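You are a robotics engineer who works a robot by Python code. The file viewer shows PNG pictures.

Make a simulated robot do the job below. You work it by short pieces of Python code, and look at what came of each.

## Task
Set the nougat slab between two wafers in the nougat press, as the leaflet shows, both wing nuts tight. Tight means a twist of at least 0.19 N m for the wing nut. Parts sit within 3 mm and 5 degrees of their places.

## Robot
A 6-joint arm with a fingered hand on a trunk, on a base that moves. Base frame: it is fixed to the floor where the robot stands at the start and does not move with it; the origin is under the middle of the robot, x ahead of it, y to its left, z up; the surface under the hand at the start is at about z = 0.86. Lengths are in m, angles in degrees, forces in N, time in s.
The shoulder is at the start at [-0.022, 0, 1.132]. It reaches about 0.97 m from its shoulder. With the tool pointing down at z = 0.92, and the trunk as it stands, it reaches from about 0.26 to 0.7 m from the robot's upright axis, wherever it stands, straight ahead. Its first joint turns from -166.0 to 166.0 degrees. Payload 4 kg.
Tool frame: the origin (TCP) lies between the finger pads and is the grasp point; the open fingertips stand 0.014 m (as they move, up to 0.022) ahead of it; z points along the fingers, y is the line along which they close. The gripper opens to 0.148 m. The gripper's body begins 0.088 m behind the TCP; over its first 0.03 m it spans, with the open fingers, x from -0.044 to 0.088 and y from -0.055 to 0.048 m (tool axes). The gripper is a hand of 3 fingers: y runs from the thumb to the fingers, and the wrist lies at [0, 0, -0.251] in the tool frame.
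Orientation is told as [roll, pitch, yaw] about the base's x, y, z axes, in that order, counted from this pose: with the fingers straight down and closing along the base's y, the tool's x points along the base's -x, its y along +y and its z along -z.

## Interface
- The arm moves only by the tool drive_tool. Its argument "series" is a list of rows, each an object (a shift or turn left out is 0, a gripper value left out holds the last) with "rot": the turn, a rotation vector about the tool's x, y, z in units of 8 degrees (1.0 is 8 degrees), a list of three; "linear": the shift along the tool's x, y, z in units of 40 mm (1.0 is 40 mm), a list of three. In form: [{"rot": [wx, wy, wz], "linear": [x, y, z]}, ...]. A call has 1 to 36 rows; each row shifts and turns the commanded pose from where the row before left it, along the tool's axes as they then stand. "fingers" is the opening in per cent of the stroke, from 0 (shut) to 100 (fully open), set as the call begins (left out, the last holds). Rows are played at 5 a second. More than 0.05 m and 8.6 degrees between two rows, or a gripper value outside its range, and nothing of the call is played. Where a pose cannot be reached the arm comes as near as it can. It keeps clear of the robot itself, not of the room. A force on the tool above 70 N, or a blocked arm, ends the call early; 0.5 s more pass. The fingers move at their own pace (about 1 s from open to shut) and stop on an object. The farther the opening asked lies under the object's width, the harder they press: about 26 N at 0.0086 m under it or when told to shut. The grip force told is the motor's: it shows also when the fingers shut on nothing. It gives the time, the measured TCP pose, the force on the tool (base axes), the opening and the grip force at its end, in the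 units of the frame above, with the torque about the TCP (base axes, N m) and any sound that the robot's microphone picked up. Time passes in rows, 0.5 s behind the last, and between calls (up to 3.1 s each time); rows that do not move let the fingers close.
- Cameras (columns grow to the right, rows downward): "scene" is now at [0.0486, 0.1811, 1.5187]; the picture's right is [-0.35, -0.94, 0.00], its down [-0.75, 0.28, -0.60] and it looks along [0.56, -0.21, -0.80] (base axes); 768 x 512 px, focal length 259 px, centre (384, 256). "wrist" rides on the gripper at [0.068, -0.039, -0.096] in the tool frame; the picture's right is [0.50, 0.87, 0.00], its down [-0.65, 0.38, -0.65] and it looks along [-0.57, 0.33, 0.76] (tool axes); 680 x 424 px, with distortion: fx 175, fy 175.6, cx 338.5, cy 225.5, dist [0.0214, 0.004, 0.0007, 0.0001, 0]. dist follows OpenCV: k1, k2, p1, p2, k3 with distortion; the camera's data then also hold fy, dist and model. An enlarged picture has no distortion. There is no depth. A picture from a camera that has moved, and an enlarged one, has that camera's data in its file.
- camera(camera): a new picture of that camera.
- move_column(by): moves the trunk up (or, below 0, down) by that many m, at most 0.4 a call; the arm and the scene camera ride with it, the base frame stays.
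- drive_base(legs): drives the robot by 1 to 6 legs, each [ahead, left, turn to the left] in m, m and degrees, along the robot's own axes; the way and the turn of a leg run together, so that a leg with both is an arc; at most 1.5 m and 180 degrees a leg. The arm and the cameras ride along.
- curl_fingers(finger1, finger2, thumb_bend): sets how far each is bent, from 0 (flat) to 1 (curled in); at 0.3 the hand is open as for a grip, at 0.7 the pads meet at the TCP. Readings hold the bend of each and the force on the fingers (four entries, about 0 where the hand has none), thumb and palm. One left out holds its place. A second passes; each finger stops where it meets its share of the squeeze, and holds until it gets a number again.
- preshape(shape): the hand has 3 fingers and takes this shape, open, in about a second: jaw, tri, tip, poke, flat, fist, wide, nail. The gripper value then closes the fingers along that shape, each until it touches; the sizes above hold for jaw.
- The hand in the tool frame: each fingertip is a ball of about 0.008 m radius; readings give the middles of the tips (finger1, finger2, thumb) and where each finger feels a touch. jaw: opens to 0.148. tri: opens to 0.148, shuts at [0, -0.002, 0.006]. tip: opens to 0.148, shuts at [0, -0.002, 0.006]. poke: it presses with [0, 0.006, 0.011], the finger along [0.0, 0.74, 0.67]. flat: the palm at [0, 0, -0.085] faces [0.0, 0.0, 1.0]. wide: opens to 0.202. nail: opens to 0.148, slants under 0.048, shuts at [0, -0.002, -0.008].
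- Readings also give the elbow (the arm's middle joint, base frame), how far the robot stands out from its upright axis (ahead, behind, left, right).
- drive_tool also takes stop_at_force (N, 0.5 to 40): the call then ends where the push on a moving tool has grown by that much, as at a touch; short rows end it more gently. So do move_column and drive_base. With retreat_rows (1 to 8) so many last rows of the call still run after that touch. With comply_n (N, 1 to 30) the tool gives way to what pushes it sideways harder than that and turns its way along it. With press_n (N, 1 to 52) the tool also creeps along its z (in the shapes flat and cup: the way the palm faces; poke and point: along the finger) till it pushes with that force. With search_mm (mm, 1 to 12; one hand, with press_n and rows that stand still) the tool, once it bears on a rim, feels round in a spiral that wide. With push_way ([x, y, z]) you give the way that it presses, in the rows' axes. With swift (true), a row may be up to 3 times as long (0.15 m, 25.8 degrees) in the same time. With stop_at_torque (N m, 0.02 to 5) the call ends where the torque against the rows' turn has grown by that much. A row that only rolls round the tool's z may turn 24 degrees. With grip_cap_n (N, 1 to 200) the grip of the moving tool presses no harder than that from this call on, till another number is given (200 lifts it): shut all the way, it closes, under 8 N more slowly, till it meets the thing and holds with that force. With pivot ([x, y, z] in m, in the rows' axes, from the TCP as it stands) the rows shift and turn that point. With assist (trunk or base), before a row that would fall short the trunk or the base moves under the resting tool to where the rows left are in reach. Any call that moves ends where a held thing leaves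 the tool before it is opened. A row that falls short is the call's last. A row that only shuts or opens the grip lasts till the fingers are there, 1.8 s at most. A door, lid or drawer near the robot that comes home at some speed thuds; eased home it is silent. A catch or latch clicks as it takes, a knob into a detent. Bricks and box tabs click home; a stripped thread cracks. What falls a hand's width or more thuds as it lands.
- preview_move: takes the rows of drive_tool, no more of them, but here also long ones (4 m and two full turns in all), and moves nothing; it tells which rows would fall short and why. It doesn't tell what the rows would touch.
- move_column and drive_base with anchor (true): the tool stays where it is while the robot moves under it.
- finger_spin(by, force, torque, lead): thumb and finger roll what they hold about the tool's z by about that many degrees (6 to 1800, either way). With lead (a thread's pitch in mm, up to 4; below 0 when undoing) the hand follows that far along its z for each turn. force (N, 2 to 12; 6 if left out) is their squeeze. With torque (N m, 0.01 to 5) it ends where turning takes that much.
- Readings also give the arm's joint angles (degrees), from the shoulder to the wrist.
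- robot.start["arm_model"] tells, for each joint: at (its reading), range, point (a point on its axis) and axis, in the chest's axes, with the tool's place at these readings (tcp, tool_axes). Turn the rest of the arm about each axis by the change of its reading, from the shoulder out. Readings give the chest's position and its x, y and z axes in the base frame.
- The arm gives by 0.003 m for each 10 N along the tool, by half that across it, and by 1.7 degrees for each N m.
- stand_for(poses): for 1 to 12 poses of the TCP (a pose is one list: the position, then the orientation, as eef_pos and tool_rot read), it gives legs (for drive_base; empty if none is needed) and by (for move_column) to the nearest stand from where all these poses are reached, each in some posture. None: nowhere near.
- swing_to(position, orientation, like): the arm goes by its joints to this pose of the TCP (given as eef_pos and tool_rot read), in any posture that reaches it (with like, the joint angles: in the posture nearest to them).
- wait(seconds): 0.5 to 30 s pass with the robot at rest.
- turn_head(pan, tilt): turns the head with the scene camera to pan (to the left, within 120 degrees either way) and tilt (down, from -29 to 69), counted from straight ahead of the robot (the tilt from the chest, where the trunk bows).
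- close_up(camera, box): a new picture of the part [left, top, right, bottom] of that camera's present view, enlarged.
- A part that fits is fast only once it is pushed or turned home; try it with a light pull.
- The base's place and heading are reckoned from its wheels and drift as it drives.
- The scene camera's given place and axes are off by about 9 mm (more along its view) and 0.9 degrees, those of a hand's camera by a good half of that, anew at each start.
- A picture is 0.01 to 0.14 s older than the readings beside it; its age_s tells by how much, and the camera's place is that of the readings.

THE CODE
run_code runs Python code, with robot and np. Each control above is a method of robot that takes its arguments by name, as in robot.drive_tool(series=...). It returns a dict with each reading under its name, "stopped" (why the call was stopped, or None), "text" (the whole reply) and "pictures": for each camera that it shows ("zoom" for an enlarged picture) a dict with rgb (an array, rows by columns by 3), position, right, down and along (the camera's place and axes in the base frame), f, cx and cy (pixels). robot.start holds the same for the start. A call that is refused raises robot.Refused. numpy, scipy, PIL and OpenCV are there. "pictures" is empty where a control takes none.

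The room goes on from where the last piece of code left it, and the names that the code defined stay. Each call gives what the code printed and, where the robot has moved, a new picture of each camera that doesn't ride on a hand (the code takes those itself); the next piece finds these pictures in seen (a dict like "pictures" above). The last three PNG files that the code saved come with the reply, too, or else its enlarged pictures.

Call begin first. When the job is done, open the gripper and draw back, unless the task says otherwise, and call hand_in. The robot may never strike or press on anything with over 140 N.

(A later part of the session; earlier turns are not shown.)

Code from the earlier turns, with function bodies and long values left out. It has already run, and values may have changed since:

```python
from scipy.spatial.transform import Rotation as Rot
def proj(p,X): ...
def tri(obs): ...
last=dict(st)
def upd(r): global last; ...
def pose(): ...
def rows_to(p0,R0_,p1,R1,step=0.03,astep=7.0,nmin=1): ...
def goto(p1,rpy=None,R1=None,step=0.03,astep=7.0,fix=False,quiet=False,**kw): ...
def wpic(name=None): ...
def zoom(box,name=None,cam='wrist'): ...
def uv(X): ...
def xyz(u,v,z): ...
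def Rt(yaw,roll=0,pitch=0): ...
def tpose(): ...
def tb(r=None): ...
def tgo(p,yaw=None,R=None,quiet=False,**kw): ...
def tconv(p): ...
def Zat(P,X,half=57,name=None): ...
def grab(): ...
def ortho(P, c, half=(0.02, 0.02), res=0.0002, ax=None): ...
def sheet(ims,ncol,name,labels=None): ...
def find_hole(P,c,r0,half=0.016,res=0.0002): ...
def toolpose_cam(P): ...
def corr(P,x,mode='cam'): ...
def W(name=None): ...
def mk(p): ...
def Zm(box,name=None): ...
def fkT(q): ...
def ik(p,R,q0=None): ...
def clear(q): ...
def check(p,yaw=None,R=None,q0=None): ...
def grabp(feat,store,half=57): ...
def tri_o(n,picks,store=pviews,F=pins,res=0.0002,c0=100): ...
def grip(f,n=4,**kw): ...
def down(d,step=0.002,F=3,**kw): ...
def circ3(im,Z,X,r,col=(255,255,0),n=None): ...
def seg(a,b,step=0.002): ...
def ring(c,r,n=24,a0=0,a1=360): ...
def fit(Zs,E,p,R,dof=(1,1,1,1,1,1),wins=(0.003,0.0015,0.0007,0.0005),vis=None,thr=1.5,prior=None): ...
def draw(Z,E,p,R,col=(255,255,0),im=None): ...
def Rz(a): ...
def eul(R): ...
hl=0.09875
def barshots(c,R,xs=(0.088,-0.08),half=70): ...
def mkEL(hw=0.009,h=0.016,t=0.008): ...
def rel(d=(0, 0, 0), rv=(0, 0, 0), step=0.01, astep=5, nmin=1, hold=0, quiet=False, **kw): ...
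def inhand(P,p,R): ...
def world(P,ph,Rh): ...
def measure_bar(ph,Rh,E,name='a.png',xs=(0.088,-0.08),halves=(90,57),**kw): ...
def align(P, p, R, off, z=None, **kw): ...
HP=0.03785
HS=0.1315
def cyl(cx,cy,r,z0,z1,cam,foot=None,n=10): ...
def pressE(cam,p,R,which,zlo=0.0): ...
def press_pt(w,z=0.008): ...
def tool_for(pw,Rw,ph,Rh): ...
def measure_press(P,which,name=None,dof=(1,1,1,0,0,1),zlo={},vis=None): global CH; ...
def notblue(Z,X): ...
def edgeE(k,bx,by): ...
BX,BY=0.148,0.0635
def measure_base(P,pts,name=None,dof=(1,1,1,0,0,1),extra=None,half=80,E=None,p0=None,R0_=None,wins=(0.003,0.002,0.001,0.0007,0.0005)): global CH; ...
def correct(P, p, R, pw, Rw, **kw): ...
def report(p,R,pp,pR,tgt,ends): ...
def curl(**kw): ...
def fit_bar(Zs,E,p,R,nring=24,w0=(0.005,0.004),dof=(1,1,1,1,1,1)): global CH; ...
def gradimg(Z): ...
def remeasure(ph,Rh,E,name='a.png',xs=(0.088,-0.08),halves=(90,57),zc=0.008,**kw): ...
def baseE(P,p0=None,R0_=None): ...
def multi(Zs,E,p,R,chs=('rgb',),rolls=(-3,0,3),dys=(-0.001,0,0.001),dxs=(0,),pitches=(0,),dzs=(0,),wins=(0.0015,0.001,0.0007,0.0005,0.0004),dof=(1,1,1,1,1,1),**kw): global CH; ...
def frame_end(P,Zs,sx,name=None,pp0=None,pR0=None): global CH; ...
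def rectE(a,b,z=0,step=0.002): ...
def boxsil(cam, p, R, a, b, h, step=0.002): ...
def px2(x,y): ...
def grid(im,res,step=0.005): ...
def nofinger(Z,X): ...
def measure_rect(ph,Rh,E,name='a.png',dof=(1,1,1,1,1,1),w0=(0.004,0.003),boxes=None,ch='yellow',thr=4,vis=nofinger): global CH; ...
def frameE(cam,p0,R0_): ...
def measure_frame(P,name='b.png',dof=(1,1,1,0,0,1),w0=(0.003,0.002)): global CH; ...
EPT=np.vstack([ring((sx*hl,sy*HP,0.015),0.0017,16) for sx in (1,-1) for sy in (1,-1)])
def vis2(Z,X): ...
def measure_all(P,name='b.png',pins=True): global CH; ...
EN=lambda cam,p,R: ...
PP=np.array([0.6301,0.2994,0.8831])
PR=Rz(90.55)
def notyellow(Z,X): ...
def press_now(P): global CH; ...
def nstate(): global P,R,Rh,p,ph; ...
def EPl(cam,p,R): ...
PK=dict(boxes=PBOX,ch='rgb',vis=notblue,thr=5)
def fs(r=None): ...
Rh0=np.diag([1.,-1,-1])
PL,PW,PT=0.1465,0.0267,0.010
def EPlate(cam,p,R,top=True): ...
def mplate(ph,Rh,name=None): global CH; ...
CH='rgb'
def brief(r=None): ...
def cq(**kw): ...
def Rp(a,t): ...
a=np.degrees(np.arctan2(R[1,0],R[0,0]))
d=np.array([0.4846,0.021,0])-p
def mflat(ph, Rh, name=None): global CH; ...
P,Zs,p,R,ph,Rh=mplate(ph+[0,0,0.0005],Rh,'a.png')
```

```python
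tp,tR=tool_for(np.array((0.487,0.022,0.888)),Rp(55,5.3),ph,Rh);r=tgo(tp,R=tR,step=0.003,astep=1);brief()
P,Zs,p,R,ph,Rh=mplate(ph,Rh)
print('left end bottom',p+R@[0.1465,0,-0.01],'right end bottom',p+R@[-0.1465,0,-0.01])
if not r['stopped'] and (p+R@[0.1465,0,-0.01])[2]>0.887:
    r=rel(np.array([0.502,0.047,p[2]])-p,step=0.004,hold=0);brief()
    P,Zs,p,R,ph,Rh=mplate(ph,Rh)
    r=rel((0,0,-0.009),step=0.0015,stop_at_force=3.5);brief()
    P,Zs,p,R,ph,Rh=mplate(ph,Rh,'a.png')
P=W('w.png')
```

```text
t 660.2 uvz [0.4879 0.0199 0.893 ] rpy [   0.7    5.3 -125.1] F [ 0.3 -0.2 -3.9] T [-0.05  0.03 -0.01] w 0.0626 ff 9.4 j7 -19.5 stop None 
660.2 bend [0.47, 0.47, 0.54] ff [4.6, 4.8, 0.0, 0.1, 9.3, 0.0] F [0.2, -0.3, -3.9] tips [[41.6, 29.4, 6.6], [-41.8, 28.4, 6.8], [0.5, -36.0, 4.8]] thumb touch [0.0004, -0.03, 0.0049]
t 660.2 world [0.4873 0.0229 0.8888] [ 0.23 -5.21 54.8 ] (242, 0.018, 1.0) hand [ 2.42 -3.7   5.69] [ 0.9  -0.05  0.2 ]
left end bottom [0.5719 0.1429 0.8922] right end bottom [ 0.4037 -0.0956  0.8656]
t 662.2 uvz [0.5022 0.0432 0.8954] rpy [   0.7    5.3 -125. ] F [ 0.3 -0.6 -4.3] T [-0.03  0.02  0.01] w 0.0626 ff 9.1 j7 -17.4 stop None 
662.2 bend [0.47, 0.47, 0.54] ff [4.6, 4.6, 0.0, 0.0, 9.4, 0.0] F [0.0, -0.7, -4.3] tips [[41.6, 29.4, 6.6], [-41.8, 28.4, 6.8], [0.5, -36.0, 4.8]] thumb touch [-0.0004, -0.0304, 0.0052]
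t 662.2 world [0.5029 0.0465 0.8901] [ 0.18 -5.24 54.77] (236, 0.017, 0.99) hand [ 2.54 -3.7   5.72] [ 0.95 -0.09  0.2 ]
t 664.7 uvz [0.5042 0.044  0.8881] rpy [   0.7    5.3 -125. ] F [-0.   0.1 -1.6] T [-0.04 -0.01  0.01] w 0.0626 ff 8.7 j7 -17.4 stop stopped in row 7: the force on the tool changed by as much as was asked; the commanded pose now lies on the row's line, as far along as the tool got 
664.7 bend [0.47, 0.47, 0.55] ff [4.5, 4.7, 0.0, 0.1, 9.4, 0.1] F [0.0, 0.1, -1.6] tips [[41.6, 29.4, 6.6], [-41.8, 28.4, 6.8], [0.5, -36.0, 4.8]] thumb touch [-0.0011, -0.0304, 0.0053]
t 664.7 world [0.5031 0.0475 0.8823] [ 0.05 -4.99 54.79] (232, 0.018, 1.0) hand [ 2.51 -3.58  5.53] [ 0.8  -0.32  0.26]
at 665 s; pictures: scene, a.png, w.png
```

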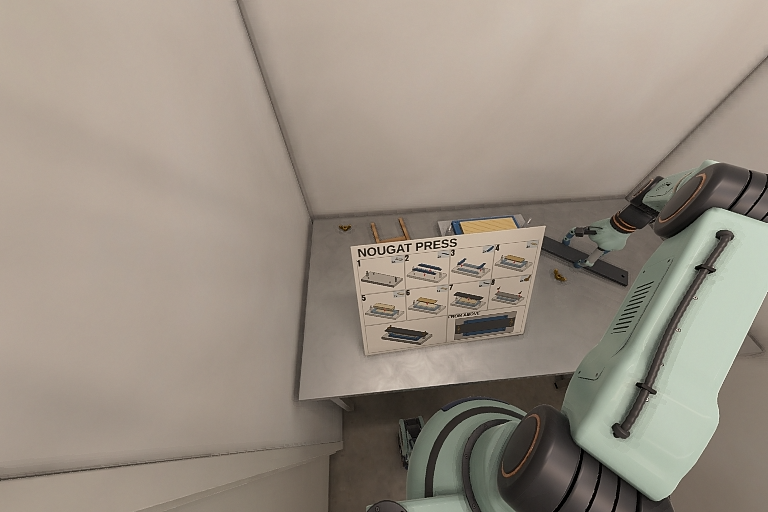

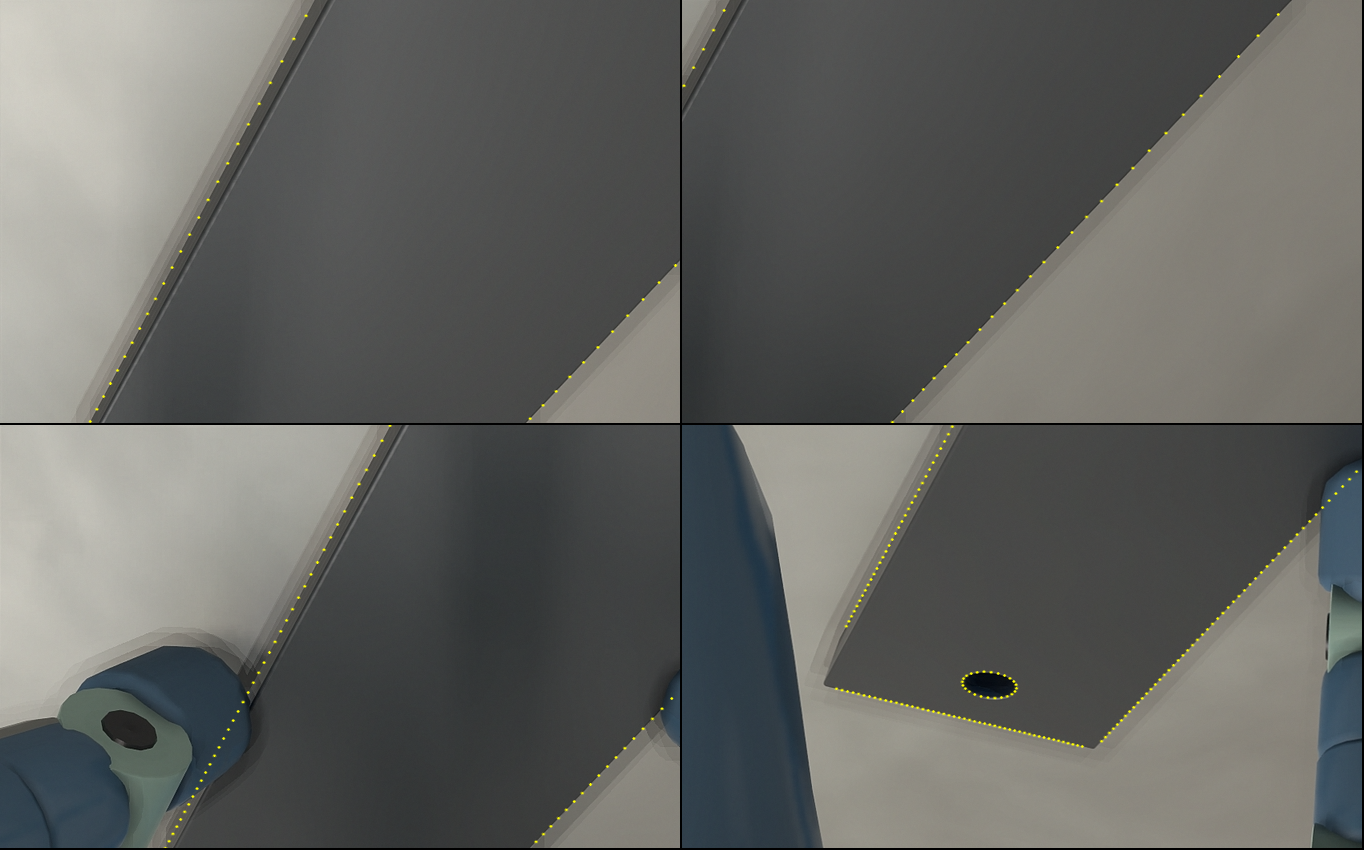

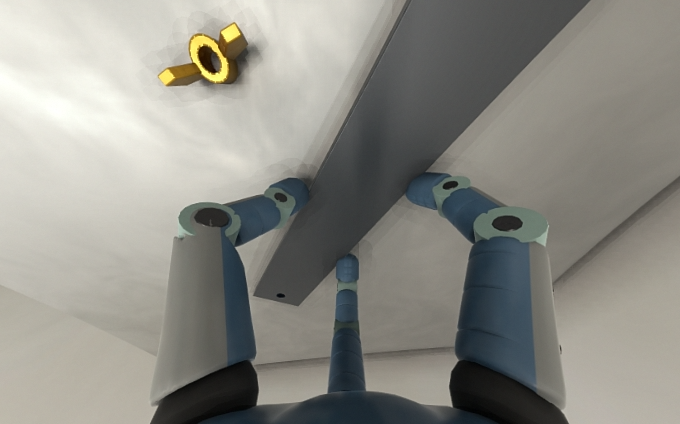

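```python
r=rel((0,0,-0.0012),step=0.001,hold=1);brief()
cq(thumb_bend=0.52);cq(thumb_bend=0.485)
P=W();ph=np.array([0.0025,-0.009,0.0055]);
P,Zs,p,R,ph,Rh=measure_rect(ph,Rh,EPlate,'a.png',w0=(0.003,),**PK)
tp,tR=tool_for(p,R,np.array([0,-0.0115,0.0055]),Rh0)
r=rel(tp-P['cp'],np.degrees(Rot.from_matrix(tR@P['cR'].T).as_rotvec()),step=0.002,hold=1);brief()
r=rel(tR[:,2]*0.0052,step=0.002,hold=1);brief()
P=W();ph,Rh=inhand(P,p,R);print(ph)
P,Zs,p,R,ph,Rh=mplate(ph,Rh,'a.png')
P=W('w.png')
```

```text
t 665.4 uvz [0.5037 0.044  0.8878] rpy [   0.8    5.4 -124.9] F [ 0.8 -0.3 -0.3] T [-0.06  0.01 -0.01] w 0.0625 ff 9.7 j7 -17.4 stop None 
665.4 bend [0.47, 0.47, 0.55] ff [5.0, 4.8, 0.0, 0.0, 9.3, 0.0] F [0.6, -0.6, -0.3] tips [[41.6, 29.4, 6.6], [-42.6, 29.8, 4.6], [0.5, -35.3, 4.7]] thumb touch [-0.0003, -0.0297, 0.0044]
666.7 bend [0.48, 0.48, 0.52] ff [1.4, 1.7, 0.1, 0.0, 4.7, 0.0] F [-1.0, 1.1, 0.3] tips [[41.1, 25.0, 6.7], [-42.0, 24.4, 6.5], [-0.5, -41.5, 6.0]] thumb touch [-0.0005, -0.0363, 0.006]
667.6 bend [0.48, 0.48, 0.47] ff [0.8, 0.6, 0.0, 0.1, 0.1, 0.0] F [1.1, -1.3, 0.0] tips [[41.1, 25.0, 6.7], [-41.7, 24.1, 5.9], [-0.4, -49.4, 6.5]] thumb touch None
world [0.4948 0.0472 0.8824] [-0.12 -5.38 55.08] (256, 0.034, 0.9) hand [-0.001  -0.0099  0.0058] [ 0.55  0.03 -0.03]
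t 669.1 uvz [0.503  0.0433 0.8867] rpy [   0.8    5.3 -124.9] F [ 0.4 -0.2 -0.3] T [ 0.01 -0.02  0.03] w 0.0686 ff 0.2 j7 -17.5 stop stopped in row 3: the held thing left the tool; the commanded pose is now the measured one 
669.1 bend [0.49, 0.48, 0.48] ff [0.1, 0.2, 0.0, 0.0, 0.0, 0.1] F [0.3, -0.4, -0.3] tips [[41.0, 24.4, 6.8], [-41.7, 24.1, 5.9], [-0.8, -48.7, 6.2]] thumb touch None
t 670.0 uvz [0.5042 0.0438 0.8812] rpy [   0.8    5.3 -124.9] F [ 0.9 -0.2  0.1] T [-0.   -0.04  0.02] w 0.0686 ff 0.3 j7 -17.5 stop None 
670.0 bend [0.49, 0.48, 0.48] ff [0.1, 0.0, 0.1, 0.1, 0.1, 0.0] F [0.7, -0.6, 0.1] tips [[41.0, 24.4, 6.8], [-41.7, 23.9, 6.4], [-0.8, -48.7, 6.2]] thumb touch None
[-0.0012 -0.0102 -0.0014]
t 670.0 world [0.496  0.0497 0.8808] [ 0.03 -4.78 54.67] (248, 0.035, 0.97) hand [  1.41 -10.71   0.44] [ 0.68 -0.57  0.34]
at 670 s; pictures: scene, a.png, w.png
```

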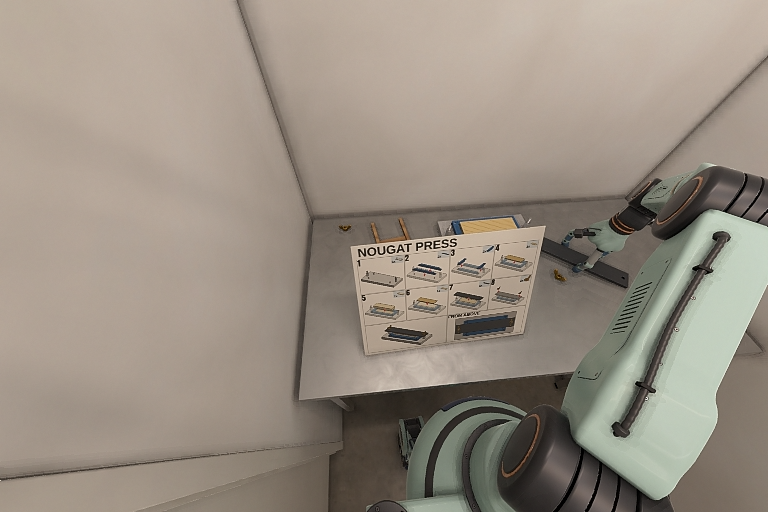

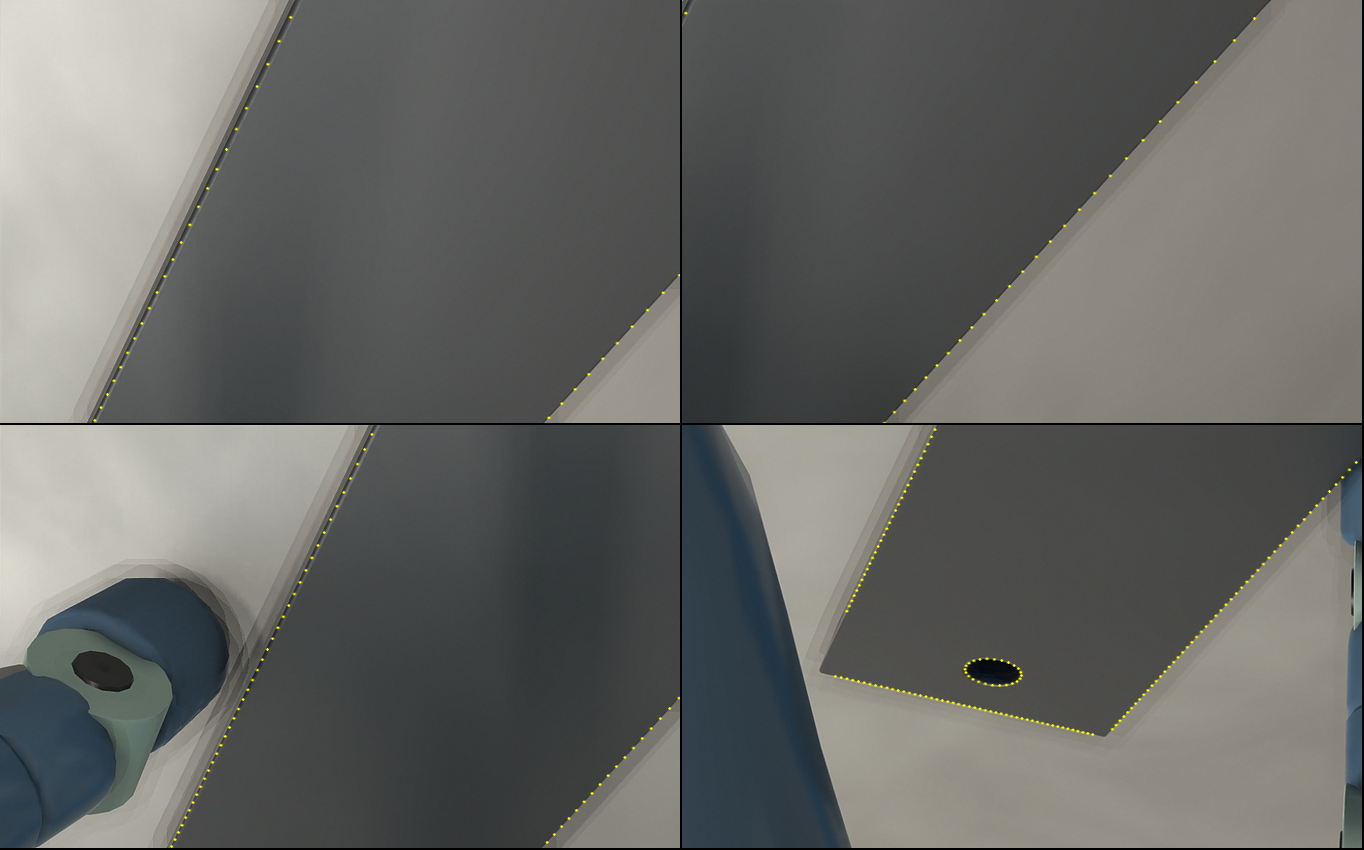

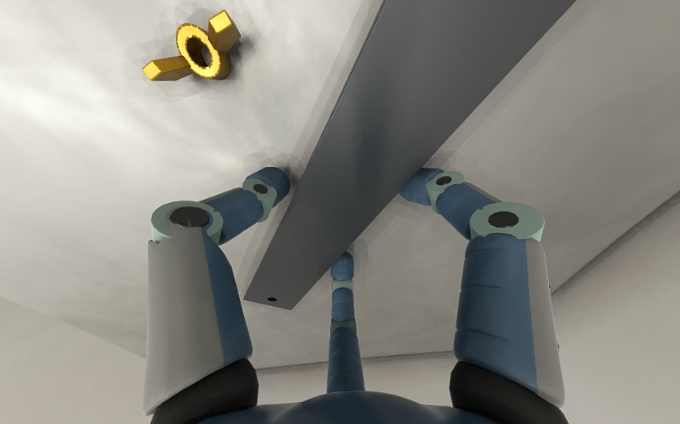

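```python
r=rel((0,0,-0.0007),step=0.001,hold=1);brief()
for b in (0.50,0.515,0.53,0.54,0.55): cq(thumb_bend=b)
ph=np.array([0.0015,-0.003,0.000]);
P,Zs,p,R,ph,Rh=mplate(ph,Rh)
r=rel((0,0,0.008),step=0.002,hold=2);brief()
P,Zs,p,R,ph,Rh=mplate(ph+[0,0,0.0005],Rh)
for i in range(3):
    for d in [(-0.010,-0.012,0.003),(0.010,0.012,-0.003)]:
        r=rel(d,step=0.008,quiet=True)
        if r['stopped']: print(r['stopped'])
    brief()
    P,Zs,p,R,ph,Rh=mplate(ph,Rh,'a.png' if i==2 else None)
```

```text
t 670.5 uvz [0.5042 0.0438 0.8814] rpy [   0.8    5.3 -124.9] F [ 1.1 -0.4 -0.2] T [-0.01 -0.    0.03] w 0.0688 ff 0.4 j7 -17.5 stop None 
670.5 bend [0.49, 0.48, 0.48] ff [0.1, 0.1, 0.0, 0.0, 0.0, 0.0] F [0.8, -0.8, -0.2] tips [[41.0, 24.4, 6.8], [-41.7, 23.9, 6.4], [-0.8, -48.7, 6.2]] thumb touch None
671.6 bend [0.49, 0.48, 0.5] ff [0.4, 0.2, 0.0, 0.0, 1.0, 0.1] F [0.2, 0.8, -1.0] tips [[41.0, 24.4, 6.8], [-41.9, 23.4, 5.8], [0.2, -44.5, 5.7]] thumb touch [-0.0008, -0.0375, 0.0059]
672.9 bend [0.48, 0.48, 0.48] ff [0.5, 0.7, 0.1, 0.1, 1.0, 0.0] F [-0.1, 0.6, -0.8] tips [[41.0, 24.2, 6.3], [-41.9, 23.4, 5.8], [-0.3, -43.6, 3.6]] thumb touch [-0.0002, -0.0379, 0.004]
673.8 bend [0.48, 0.48, 0.54] ff [2.3, 2.4, 0.0, 0.1, 5.6, 0.0] F [-0.9, 0.9, 0.7] tips [[41.2, 27.4, 6.5], [-42.3, 27.0, 6.3], [0.3, -39.9, 7.4]] thumb touch [-0.0007, -0.034, 0.0067]
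674.7 bend [0.47, 0.47, 0.54] ff [3.4, 3.6, 0.0, 0.0, 8.1, 0.0] F [-0.8, 0.9, 0.2] tips [[40.8, 27.9, 6.1], [-41.6, 27.9, 5.6], [-0.1, -38.9, 5.8]] thumb touch [-0.0001, -0.0321, 0.0067]
675.7 bend [0.47, 0.47, 0.55] ff [4.4, 4.4, 0.1, 0.1, 9.9, 0.1] F [-0.5, 0.0, -0.6] tips [[40.5, 28.7, 6.6], [-41.8, 28.7, 6.3], [0.1, -36.1, 5.4]] thumb touch [0.0004, -0.0311, 0.006]
t 675.7 world [0.5006 0.0411 0.8788] [ 1.03 -4.62 54.82] (240, 0.03, 0.97) hand [-2.43 -2.21  1.48] [ 1.68 -0.74  0.22]
t 677.2 uvz [0.5036 0.0424 0.8887] rpy [   0.8    5.3 -124.9] F [ 0.4 -0.5 -4.9] T [-0.01 -0.02 -0.02] w 0.0623 ff 8.7 j7 -17.4 stop None 
677.2 bend [0.47, 0.47, 0.55] ff [4.4, 4.5, 0.0, 0.1, 9.0, 0.1] F [0.2, -0.6, -4.9] tips [[40.5, 28.7, 6.6], [-41.8, 28.7, 6.3], [0.1, -36.1, 5.4]] thumb touch [0.0011, -0.0309, 0.0059]
t 677.2 world [0.5016 0.0471 0.8898] [ 1.45 -4.72 54.87] (238, 0.019, 1.0) hand [ 2.88 -3.87 -0.98] [ 2.2  -0.53  0.12]
678.9 bend [0.47, 0.47, 0.55] ff [4.6, 4.6, 0.0, 0.1, 9.0, 0.0] F [0.1, 0.3, -4.3] tips [[40.5, 28.7, 6.6], [-41.8, 28.7, 6.3], [0.1, -36.1, 5.4]] thumb touch [0.0002, -0.0311, 0.0063]
t 678.9 world [0.5021 0.0469 0.8896] [ 1.52 -4.67 54.88] (230, 0.018, 1.0) hand [ 2.98 -3.83 -0.94] [ 2.24 -0.56  0.13]
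680.5 bend [0.47, 0.47, 0.55] ff [4.5, 4.5, 0.0, 0.1, 8.9, 0.0] F [0.1, -0.3, -4.1] tips [[40.5, 28.7, 6.6], [-41.8, 28.7, 6.3], [0.1, -36.1, 5.4]] thumb touch [0.0007, -0.0312, 0.0059]
t 680.5 world [0.5032 0.0465 0.8894] [ 1.55 -4.63 54.86] (230, 0.018, 1.0) hand [ 2.98 -3.83 -0.91] [ 2.24 -0.57  0.13]
682.0 bend [0.47, 0.47, 0.55] ff [4.6, 4.5, 0.1, 0.0, 8.9, 0.0] F [0.1, -0.4, -4.2] tips [[40.5, 28.7, 6.6], [-41.8, 28.7, 6.3], [0.1, -36.1, 5.4]] thumb touch [0.0004, -0.0306, 0.006]
t 682.0 world [0.5014 0.0459 0.8896] [ 1.66 -4.72 54.88] (229, 0.017, 1.0) hand [ 2.97 -3.83 -0.86] [ 2.21 -0.59  0.13]
at 682 s; pictures: scene, a.png
```

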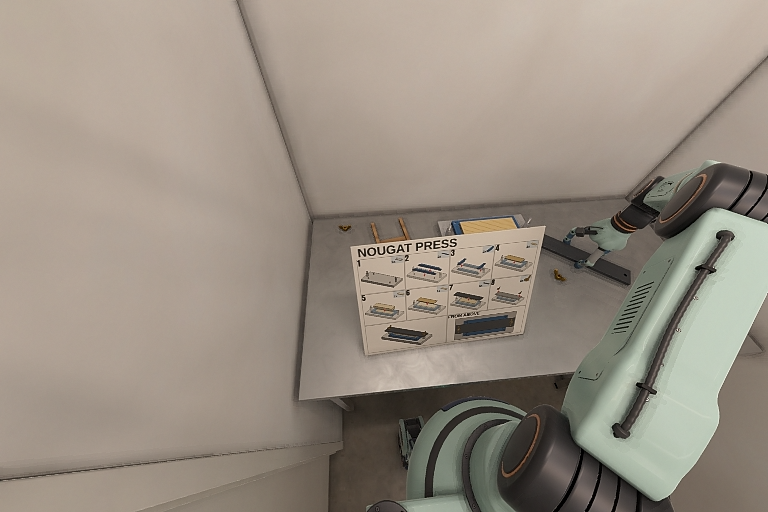

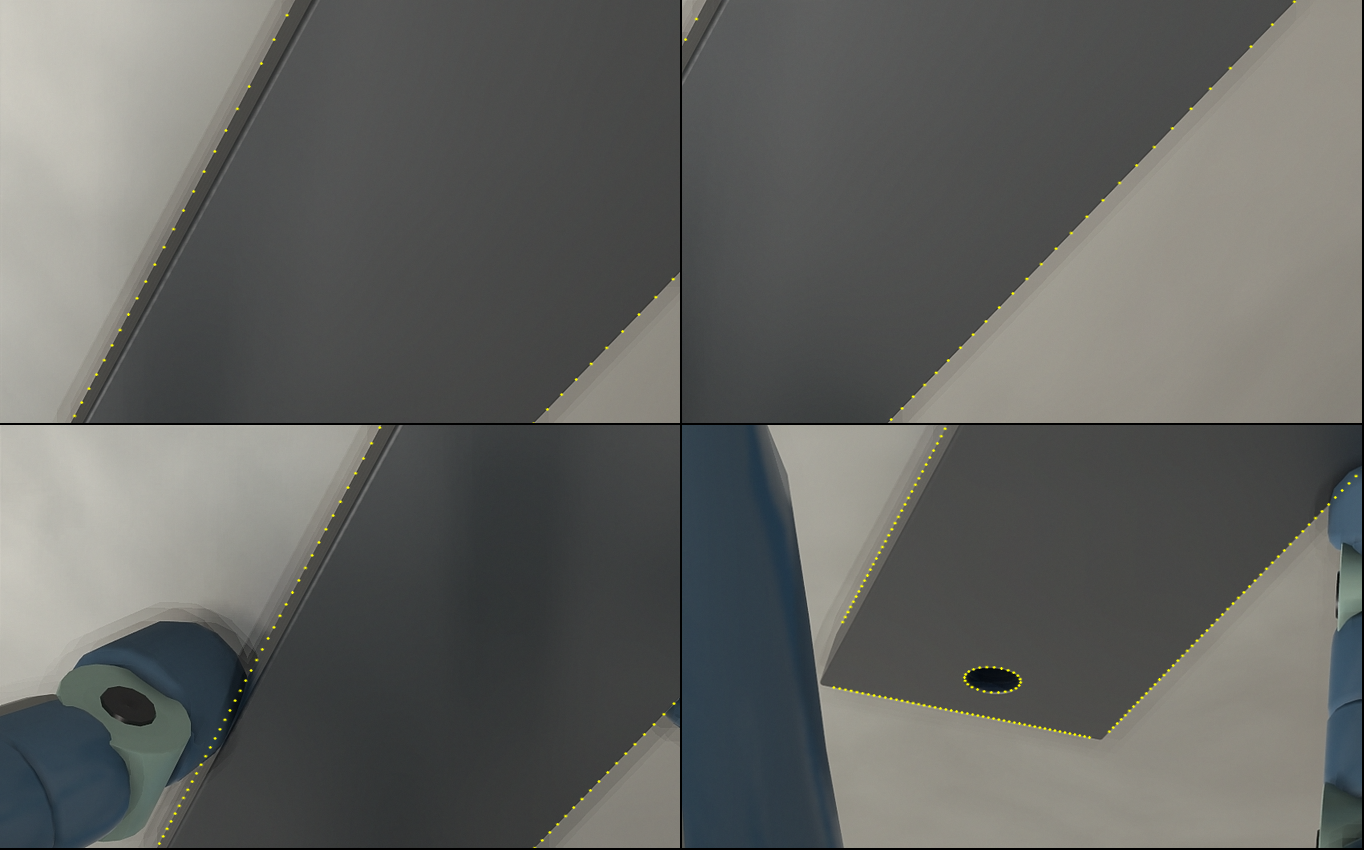

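```python
way=[((0.502,0.047,0.915),55),((0.525,0.07,0.925),90.55),((0.535,0.18,0.94),90.55),((0.545,0.2994,0.9525),90.55),((0.6301,0.2994,0.9525),90.55)]
for c,a in way:
    tp,tR=tool_for(np.array(c),Rp(a,0),ph,Rh);check(tp,R=tR)
for c,a in way[:2]:
    tp,tR=tool_for(np.array(c),Rp(a,0),ph,Rh);r=tgo(tp,R=tR,step=0.005,astep=2);brief()
    if r['stopped']: break
    P,Zs,p,R,ph,Rh=mplate(ph,Rh)
P=W('w.png')
```

```text
[0.5035 0.0424 0.9143] None q [ 44.  54.   0.  69.   5.  52. -13.] err 0.0 {'upper': 0.174, 'fore': 0.139, 'wrist': 0.213, 'cam': 0.181, 'fing': 0.222}
[0.5289 0.0671 0.9243] None q [ 41.  54.  -0.  67.   6.  55. -46.] err 0.0 {'upper': 0.167, 'fore': 0.128, 'wrist': 0.202, 'cam': 0.158, 'fing': 0.21}
[0.5389 0.1771 0.9393] None q [ 33.  44.   0.  85.   6.  47. -38.] err 0.0 {'upper': 0.204, 'fore': 0.088, 'wrist': 0.107, 'cam': 0.076, 'fing': 0.124}
[0.5489 0.2965 0.9518] None q [ 21.  36.  -0.  96.   4.  42. -26.] err 0.0 {'upper': 0.225, 'fore': 0.06, 'wrist': 0.048, 'cam': 0.061, 'fing': 0.073}
[0.634  0.2965 0.9518] None q [ 18.  47.  -0.  75.   3.  52. -22.] err 0.0 {'upper': 0.172, 'fore': 0.096, 'wrist': 0.133, 'cam': 0.135, 'fing': 0.147}
t 683.7 uvz [0.5052 0.0426 0.9145] rpy [   2.     0.7 -124.9] F [ 0.1 -0.  -3.8] T [-0.03  0.01  0.  ] w 0.0625 ff 9.1 j7 -12.5 stop None 
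683.7 bend [0.47, 0.47, 0.55] ff [4.5, 4.4, 0.1, 0.0, 8.8, 0.1] F [0.1, -0.1, -3.8] tips [[42.4, 29.1, 6.1], [-41.8, 28.7, 6.3], [0.1, -36.1, 5.4]] thumb touch [-0.0003, -0.0311, 0.0065]
t 683.7 world [0.5053 0.0457 0.9152] [ 0.21  0.09 54.91] (250, 0.019, 1.0) hand [ 2.96 -3.82 -0.8 ] [ 2.21 -0.61  0.13]
t 687.6 uvz [0.5286 0.0673 0.9254] rpy [  2.    0.5 -89. ] F [ 0.4  0.1 -5. ] T [-0.02 -0.01 -0.01] w 0.0625 ff 8.9 j7 -46.0 stop None 
687.6 bend [0.47, 0.47, 0.55] ff [4.6, 4.5, 0.1, 0.1, 9.1, 0.0] F [0.4, -0.1, -5.0] tips [[42.4, 29.1, 6.1], [-41.8, 28.7, 6.3], [0.1, -36.1, 5.4]] thumb touch [0.0, -0.0316, 0.006]
t 687.6 world [0.5257 0.0696 0.9262] [ 0.22  0.23 90.76] (249, 0.017, 1.0) hand [ 2.97 -3.82 -0.69] [ 2.3  -0.65  0.12]
at 688 s; pictures: scene, w.png
```

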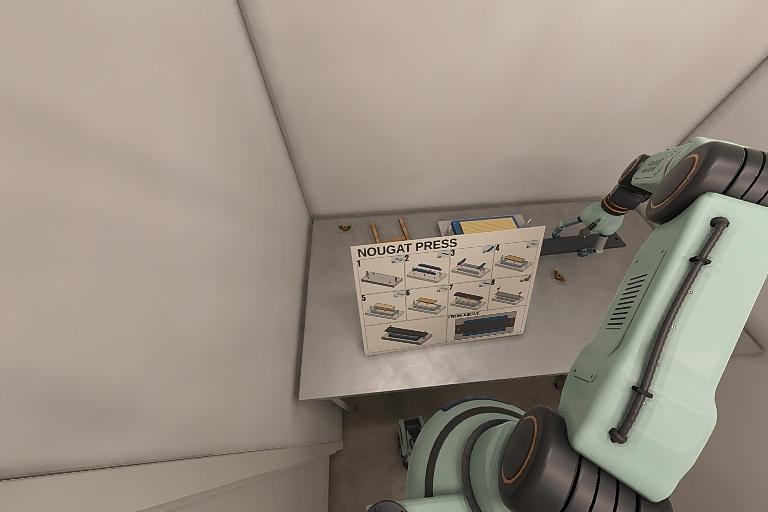

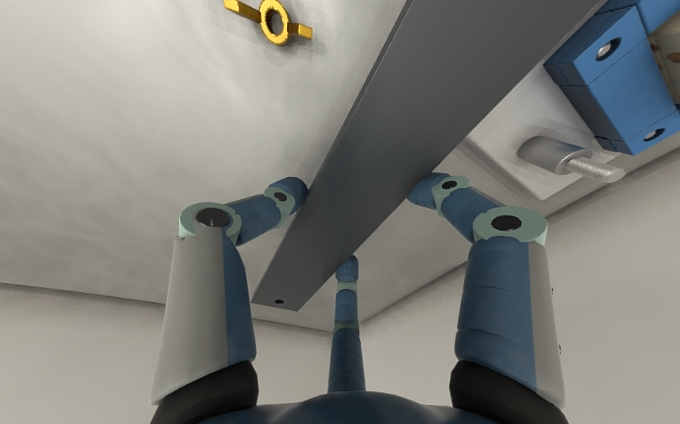

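```python
for c,a in [((0.535,0.18,0.945),90.55),((0.555,0.2994,0.954),90.55)]:
    tp,tR=tool_for(np.array(c),Rp(a,0),ph,Rh);r=tgo(tp,R=tR,step=0.007,astep=2);brief()
    if r['stopped']: break
P,Zs,p,R,ph,Rh=mplate(ph,Rh,'a.png')
P=W('w.png')
```

```text
t 691.2 uvz [0.5409 0.1795 0.9433] rpy [  2.4   0.6 -89.3] F [ 0.3  0.5 -4. ] T [-0.02 -0.04 -0.03] w 0.0625 ff 8.8 j7 -38.0 stop None 
691.2 bend [0.47, 0.47, 0.55] ff [4.4, 4.5, 0.0, 0.0, 8.9, 0.0] F [0.5, 0.3, -4.0] tips [[42.4, 29.1, 6.1], [-41.8, 28.7, 6.3], [0.1, -36.1, 5.4]] thumb touch [0.0002, -0.0313, 0.0066]
t 694.9 uvz [0.5594 0.2949 0.9549] rpy [  2.6   0.6 -89.1] F [ 0.5  0.3 -4.7] T [-0.01  0.   -0.01] w 0.0625 ff 8.8 j7 -25.9 stop None 
694.9 bend [0.47, 0.47, 0.55] ff [4.5, 4.5, 0.1, 0.1, 8.9, 0.0] F [0.6, 0.0, -4.7] tips [[42.4, 29.1, 6.1], [-41.8, 28.7, 6.3], [0.1, -36.1, 5.4]] thumb touch [-0.0003, -0.0318, 0.0066]
t 694.9 world [0.5552 0.2973 0.9557] [-0.32  0.1  90.64] (241, 0.018, 1.0) hand [ 2.89 -3.81 -0.52] [ 2.19 -0.7   0.12]
at 695 s; pictures: scene, a.png, w.png
```

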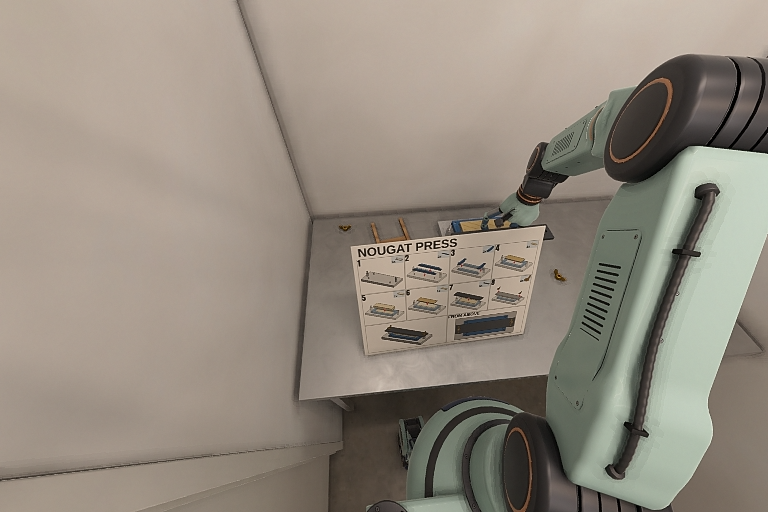

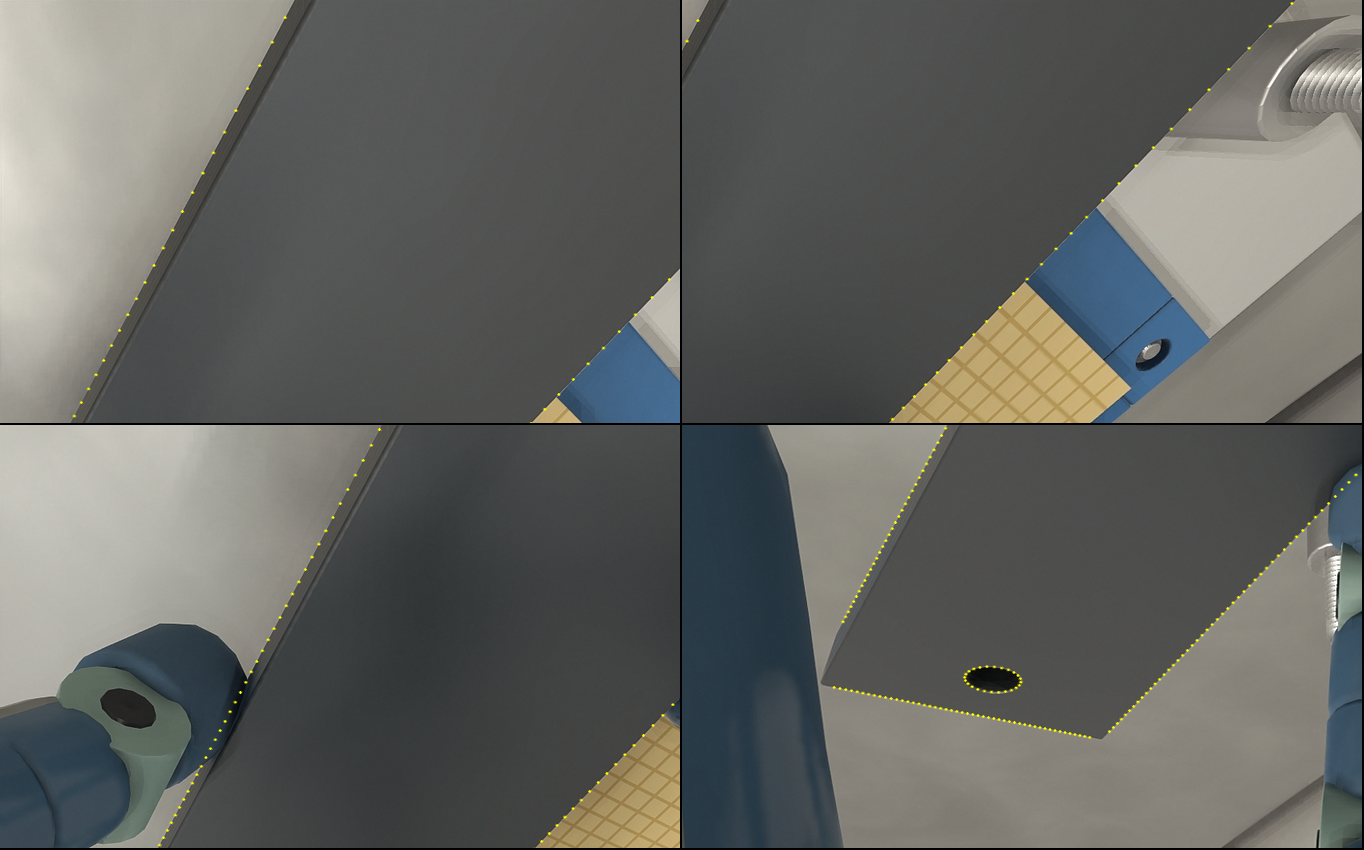

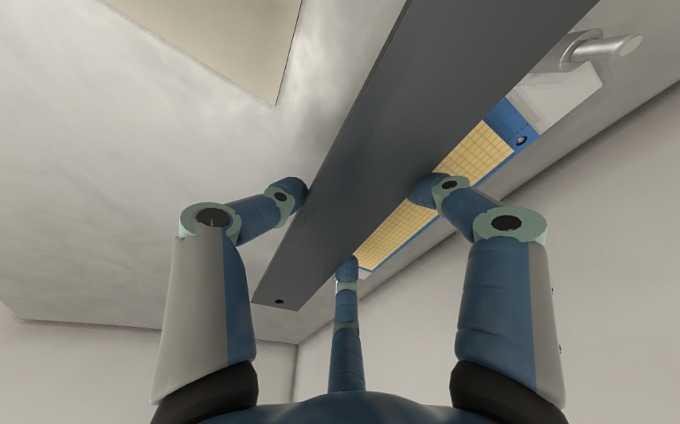

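```python
def notplate(p,R,m=0.002):
    def f(Z,X):
        c=R.T@(Z['position']-p);x=(X-p)@R;ok=np.ones(len(X),bool)
        for z in (0,-PT/2,-PT):
            t=(z-c[2])/(x[:,2]-c[2]);h=c+t[:,None]*(x-c)
            ok&=~((np.abs(h[:,0])<PL+m)&(np.abs(h[:,1])<PW+m)&(t<1))
        return ok
    return f
def mpress(P,p,R,boxes,name='b.png',studs=('sL',)):
    global CH
    Zs=[Zat(P,PP+PR@np.array(x),h) for x,h in boxes]
    npl=notplate(p,R);vis=lambda Z,X: npl(Z,X)&vis2(Z,X)
    CH='rgb';E=np.vstack([baseE(P)]+([pressE(P['position'],PP,PR,list(studs))] if studs else []))
    p2,R2,q=fit(Zs,E,PP,PR,dof=(1,1,0,0,0,1),wins=(0.003,0.002,0.001,0.0006),vis=vis,thr=3);print('press',p2,eul(R2),q)
    try:
        p3,R3,q=fit(Zs,EPT,p2,R2,dof=(1,1,0,0,0,0),wins=(0.001,0.0006,0.0004),vis=lambda Z,X: npl(Z,X)&notyellow(Z,X));print('pins',p3,q)
    except Exception as e: print('pins',e);p3=p2
    if name: sheet([draw(Z,np.vstack([E,EPT]),p2,R2) for Z in Zs],2,name)
    return p2,R2,p3
P=W();p,R=world(P,ph,Rh)
p2,R2,p3=mpress(P,p,R,[((0.1315,0,0.03),70),((0.11,-0.05,0.0),60),((0.0,-0.06,0),70),((-0.11,-0.05,0.0),57)],'a.png')
print(np.round(PP,4))
tp,tR=tool_for(np.array((0.6301,0.2994,0.954)),Rp(90.55,0),ph,Rh);r=tgo(tp,R=tR,step=0.005,astep=2);brief()
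P,Zs,p,R,ph,Rh=mplate(ph,Rh)
p2,R2,p3=mpress(P,p,R,[((0.09,0.05,0.0),100),((0.02,0.055,0.0),80),((-0.06,0.055,0),57),((-0.13,0.04,0.0),57)],'b.png',studs=())
P=W('w.png')
```

```text
press [0.63   0.2991 0.8831] [ 0.   0.  90.6] (64, 0.066, 0.83)
pins [0.63   0.2988 0.8831] (16, 0.08, 0.94)
[0.6301 0.2994 0.8831]
t 698.2 uvz [0.6337 0.2948 0.9538] rpy [  1.6   0.8 -89.7] F [-0.7  0.5 -3.7] T [-0.02 -0.01  0.01] w 0.0625 ff 8.6 j7 -21.4 stop None 
698.2 bend [0.47, 0.47, 0.55] ff [4.4, 4.5, 0.0, 0.0, 8.9, 0.0] F [-0.4, 0.7, -3.7] tips [[42.4, 29.1, 6.1], [-41.8, 28.7, 6.3], [0.1, -36.1, 5.4]] thumb touch [-0.0008, -0.0305, 0.0053]
t 698.2 world [0.6305 0.2978 0.9533] [ 0.42 -0.03 90.18] (215, 0.02, 1.0) hand [ 2.85 -3.78 -0.41] [ 2.16 -0.73  0.13]
press [0.6302 0.2988 0.8831] [ 0.    0.   90.28] (115, 0.136, 0.81)
pins [0.6311 0.2989 0.8831] (16, 0.095, 0.88)
at 698 s; pictures: scene, a.png, b.png, w.png
```

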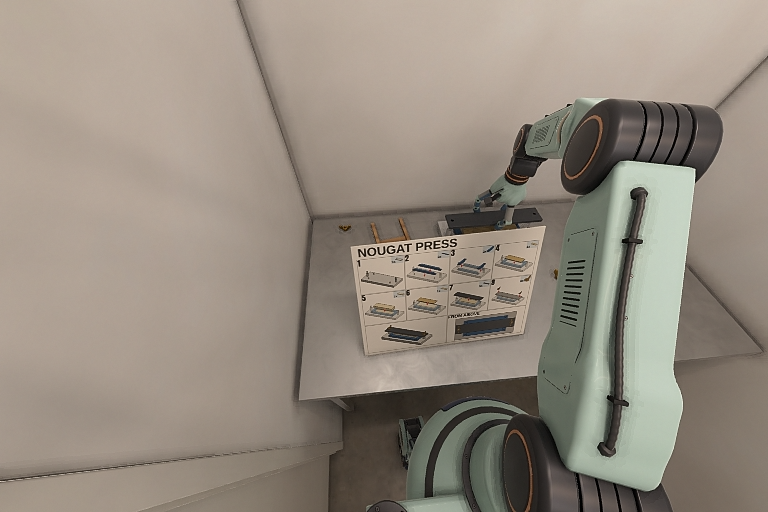

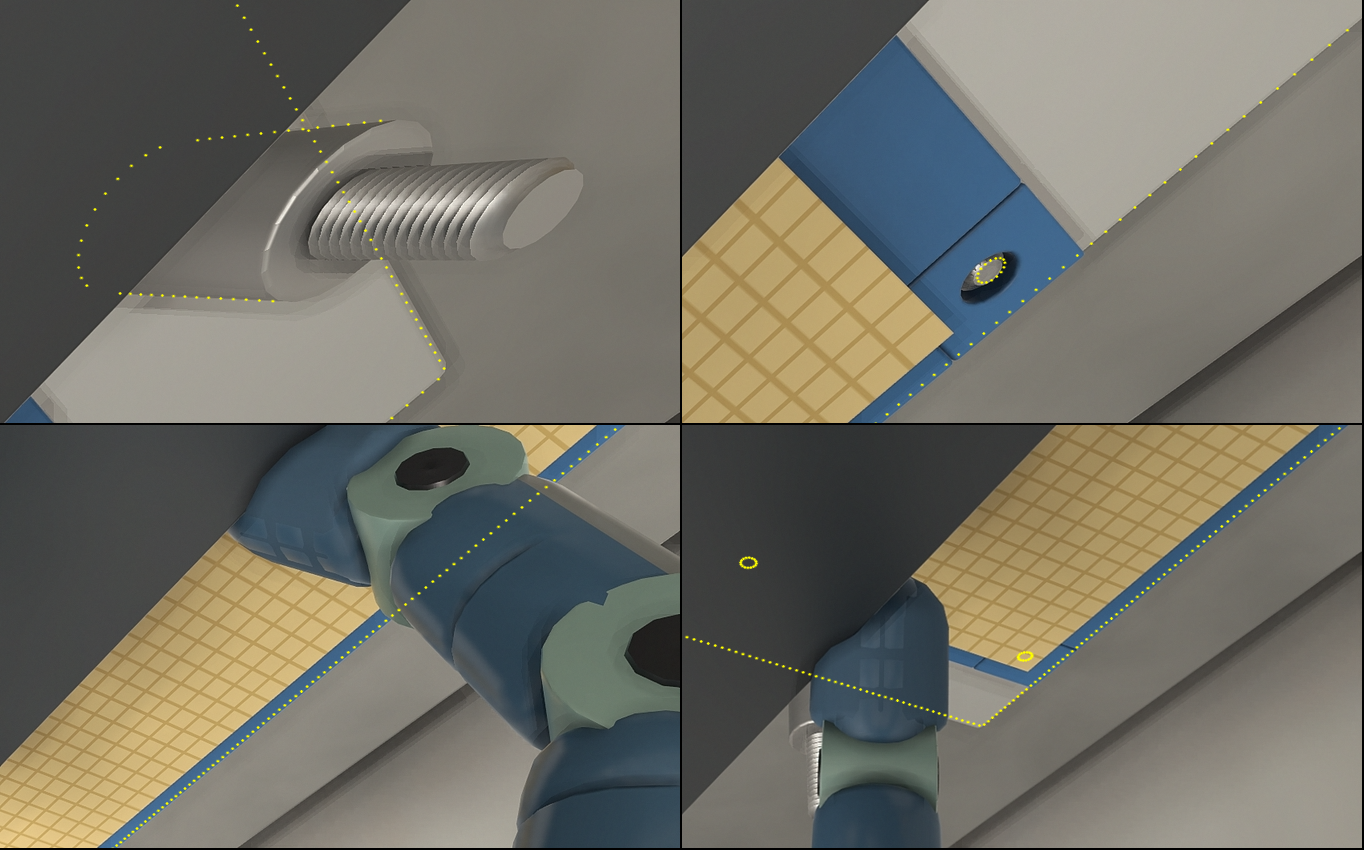

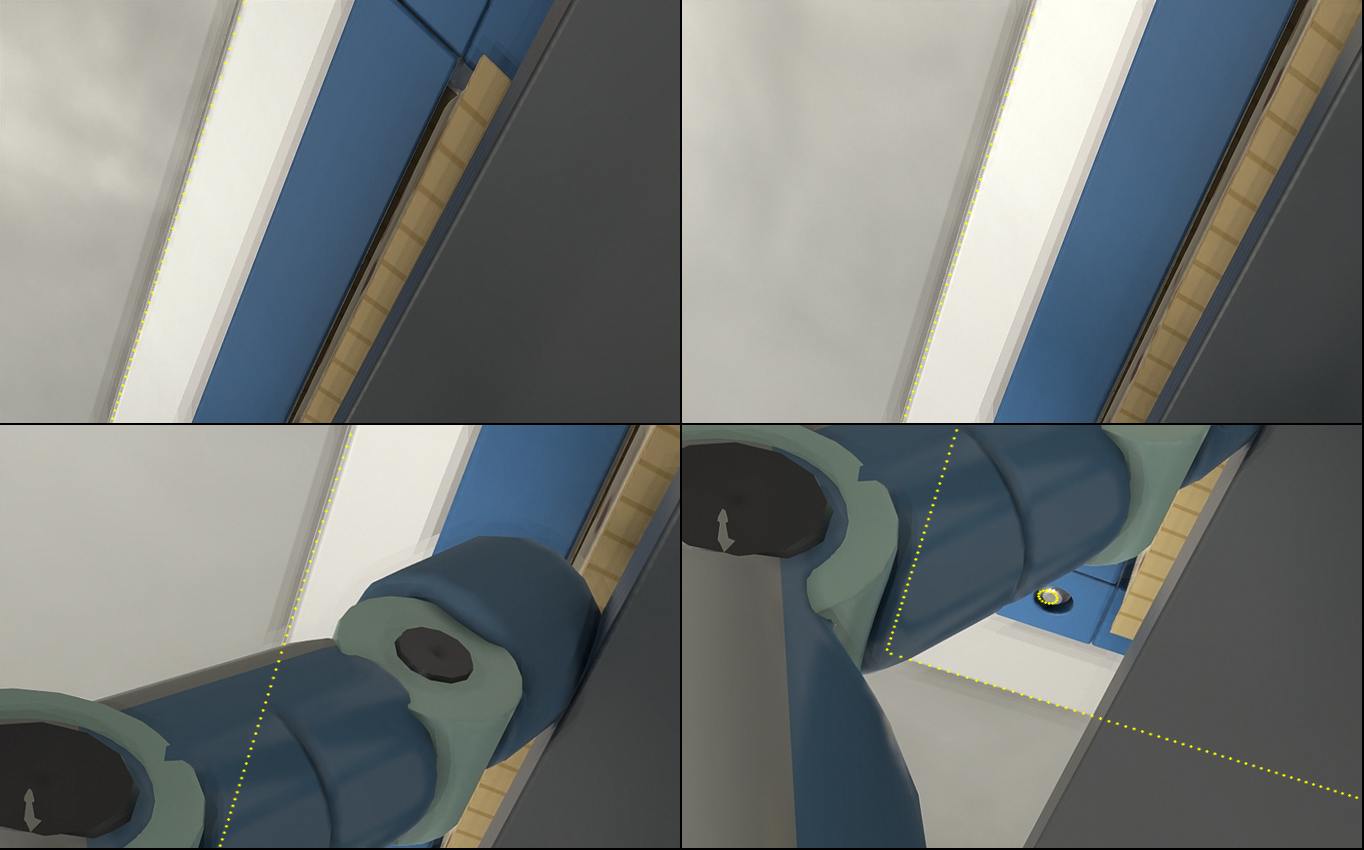

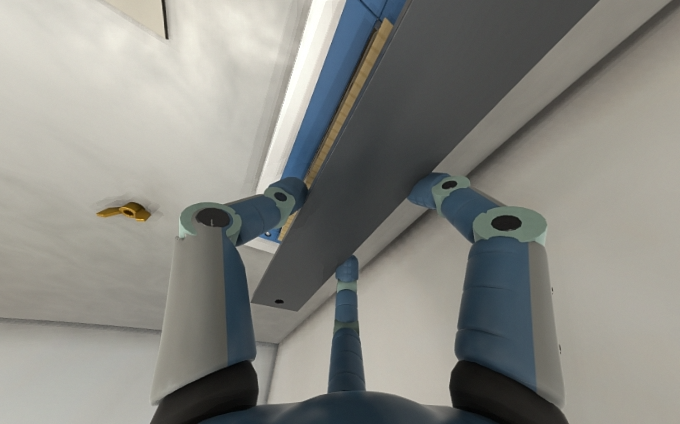

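```python
EB1=np.vstack([seg((-0.02,HP+0.0088,0.016),(0.085,HP+0.0088,0.016),0.002),seg((-hl-0.0088,0.03,0.016),(-hl-0.0088,0.045,0.016),0.0007),seg((hl-0.0088,0.031,0.016),(hl-0.0088,0.045,0.016),0.0007)])
EB2=np.vstack([seg((-0.02,BY,0),(0.09,BY,0),0.003),seg((-BX,0.025,0),(-BX,0.058,0),0.0015)])
EP1=EPT[(EPT[:,0]<0)&(EPT[:,1]>0)]
def mpress2(P,p,R,name='b.png'):
    global CH
    Zs=[Zat(P,PP+PR@np.array(x),h) for x,h in [((0.08,0.045,0.016),80),((0.02,0.055,0.0),80),((-0.12,0.04,0.0),57)]]
    npl=notplate(p,R,0.001)
    CH='rgb';E=np.vstack([EB1,EP1,EP1])
    def notthumb(Z,X):
        a=proj(P,X);pl_=np.array([(235,238),(236,225),(250,195),(275,172),(312,170),(312,200),(283,225),(255,238),(240,246)],np.float32)
        import cv2
        return np.array([cv2.pointPolygonTest(pl_,(float(u),float(v)),False)<0 and not (u<240 and v>200) for u,v in a])
    vis=lambda Z,X: npl(Z,X)&notthumb(Z,X)
    pri=lambda pp,RR: np.array([(pp[2]-PP[2])*1000*0.3])
    p2,R2,q=fit(Zs,E,PP,PR,dof=(1,1,0,0,0,1),wins=(0.002,0.001),vis=vis,thr=3)
    p2,R2,q=fit(Zs,E,p2,R2,dof=(1,1,1,0,0,1),wins=(0.001,0.0006,0.0004),vis=vis,thr=3,prior=pri);print('press',p2,eul(R2),q)
    if name: sheet([draw(Z,np.vstack([E,EB2]),p2,R2) for Z in Zs],2,name)
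    return p2,R2
TG=(np.array([0,0,0.040]),np.eye(3));ENDS=[(HS,0,-0.01),(-HS,0,-0.01)]
r=correct(P,p,R,np.array([0.6305,0.2990,0.9475]),Rz(90.5),step=0.002,hold=1)
P,Zs,p,R,ph,Rh=mplate(ph,Rh)
p2,R2=mpress2(P,p,R);report(p,R,p2,R2,TG,ENDS)
```

```text
t 699.2 uvz [0.6329 0.2956 0.9462] rpy [  2.4   0.7 -89.2] F [ 0.4 -0.  -3.3] T [-0.01 -0.02  0.  ] w 0.0625 ff 8.7 j7 -22.1 stop None 
t 699.2 world [0.6307 0.2992 0.9476] [-0.09  0.1  90.68] (213, 0.019, 1.0) hand [ 2.74 -3.81 -0.38] [ 2.1  -0.72  0.12]
press [0.6309 0.2994 0.8828] [ 0.    0.   90.47] (121, 0.063, 0.92)
in press [-0.2  0.2 24.8] [-0.09  0.1   0.2 ] [array([-0.2,  0.7, 24.6]), array([-0.2, -0.2, 25.1])]
at 699 s; pictures: scene, b.png
```

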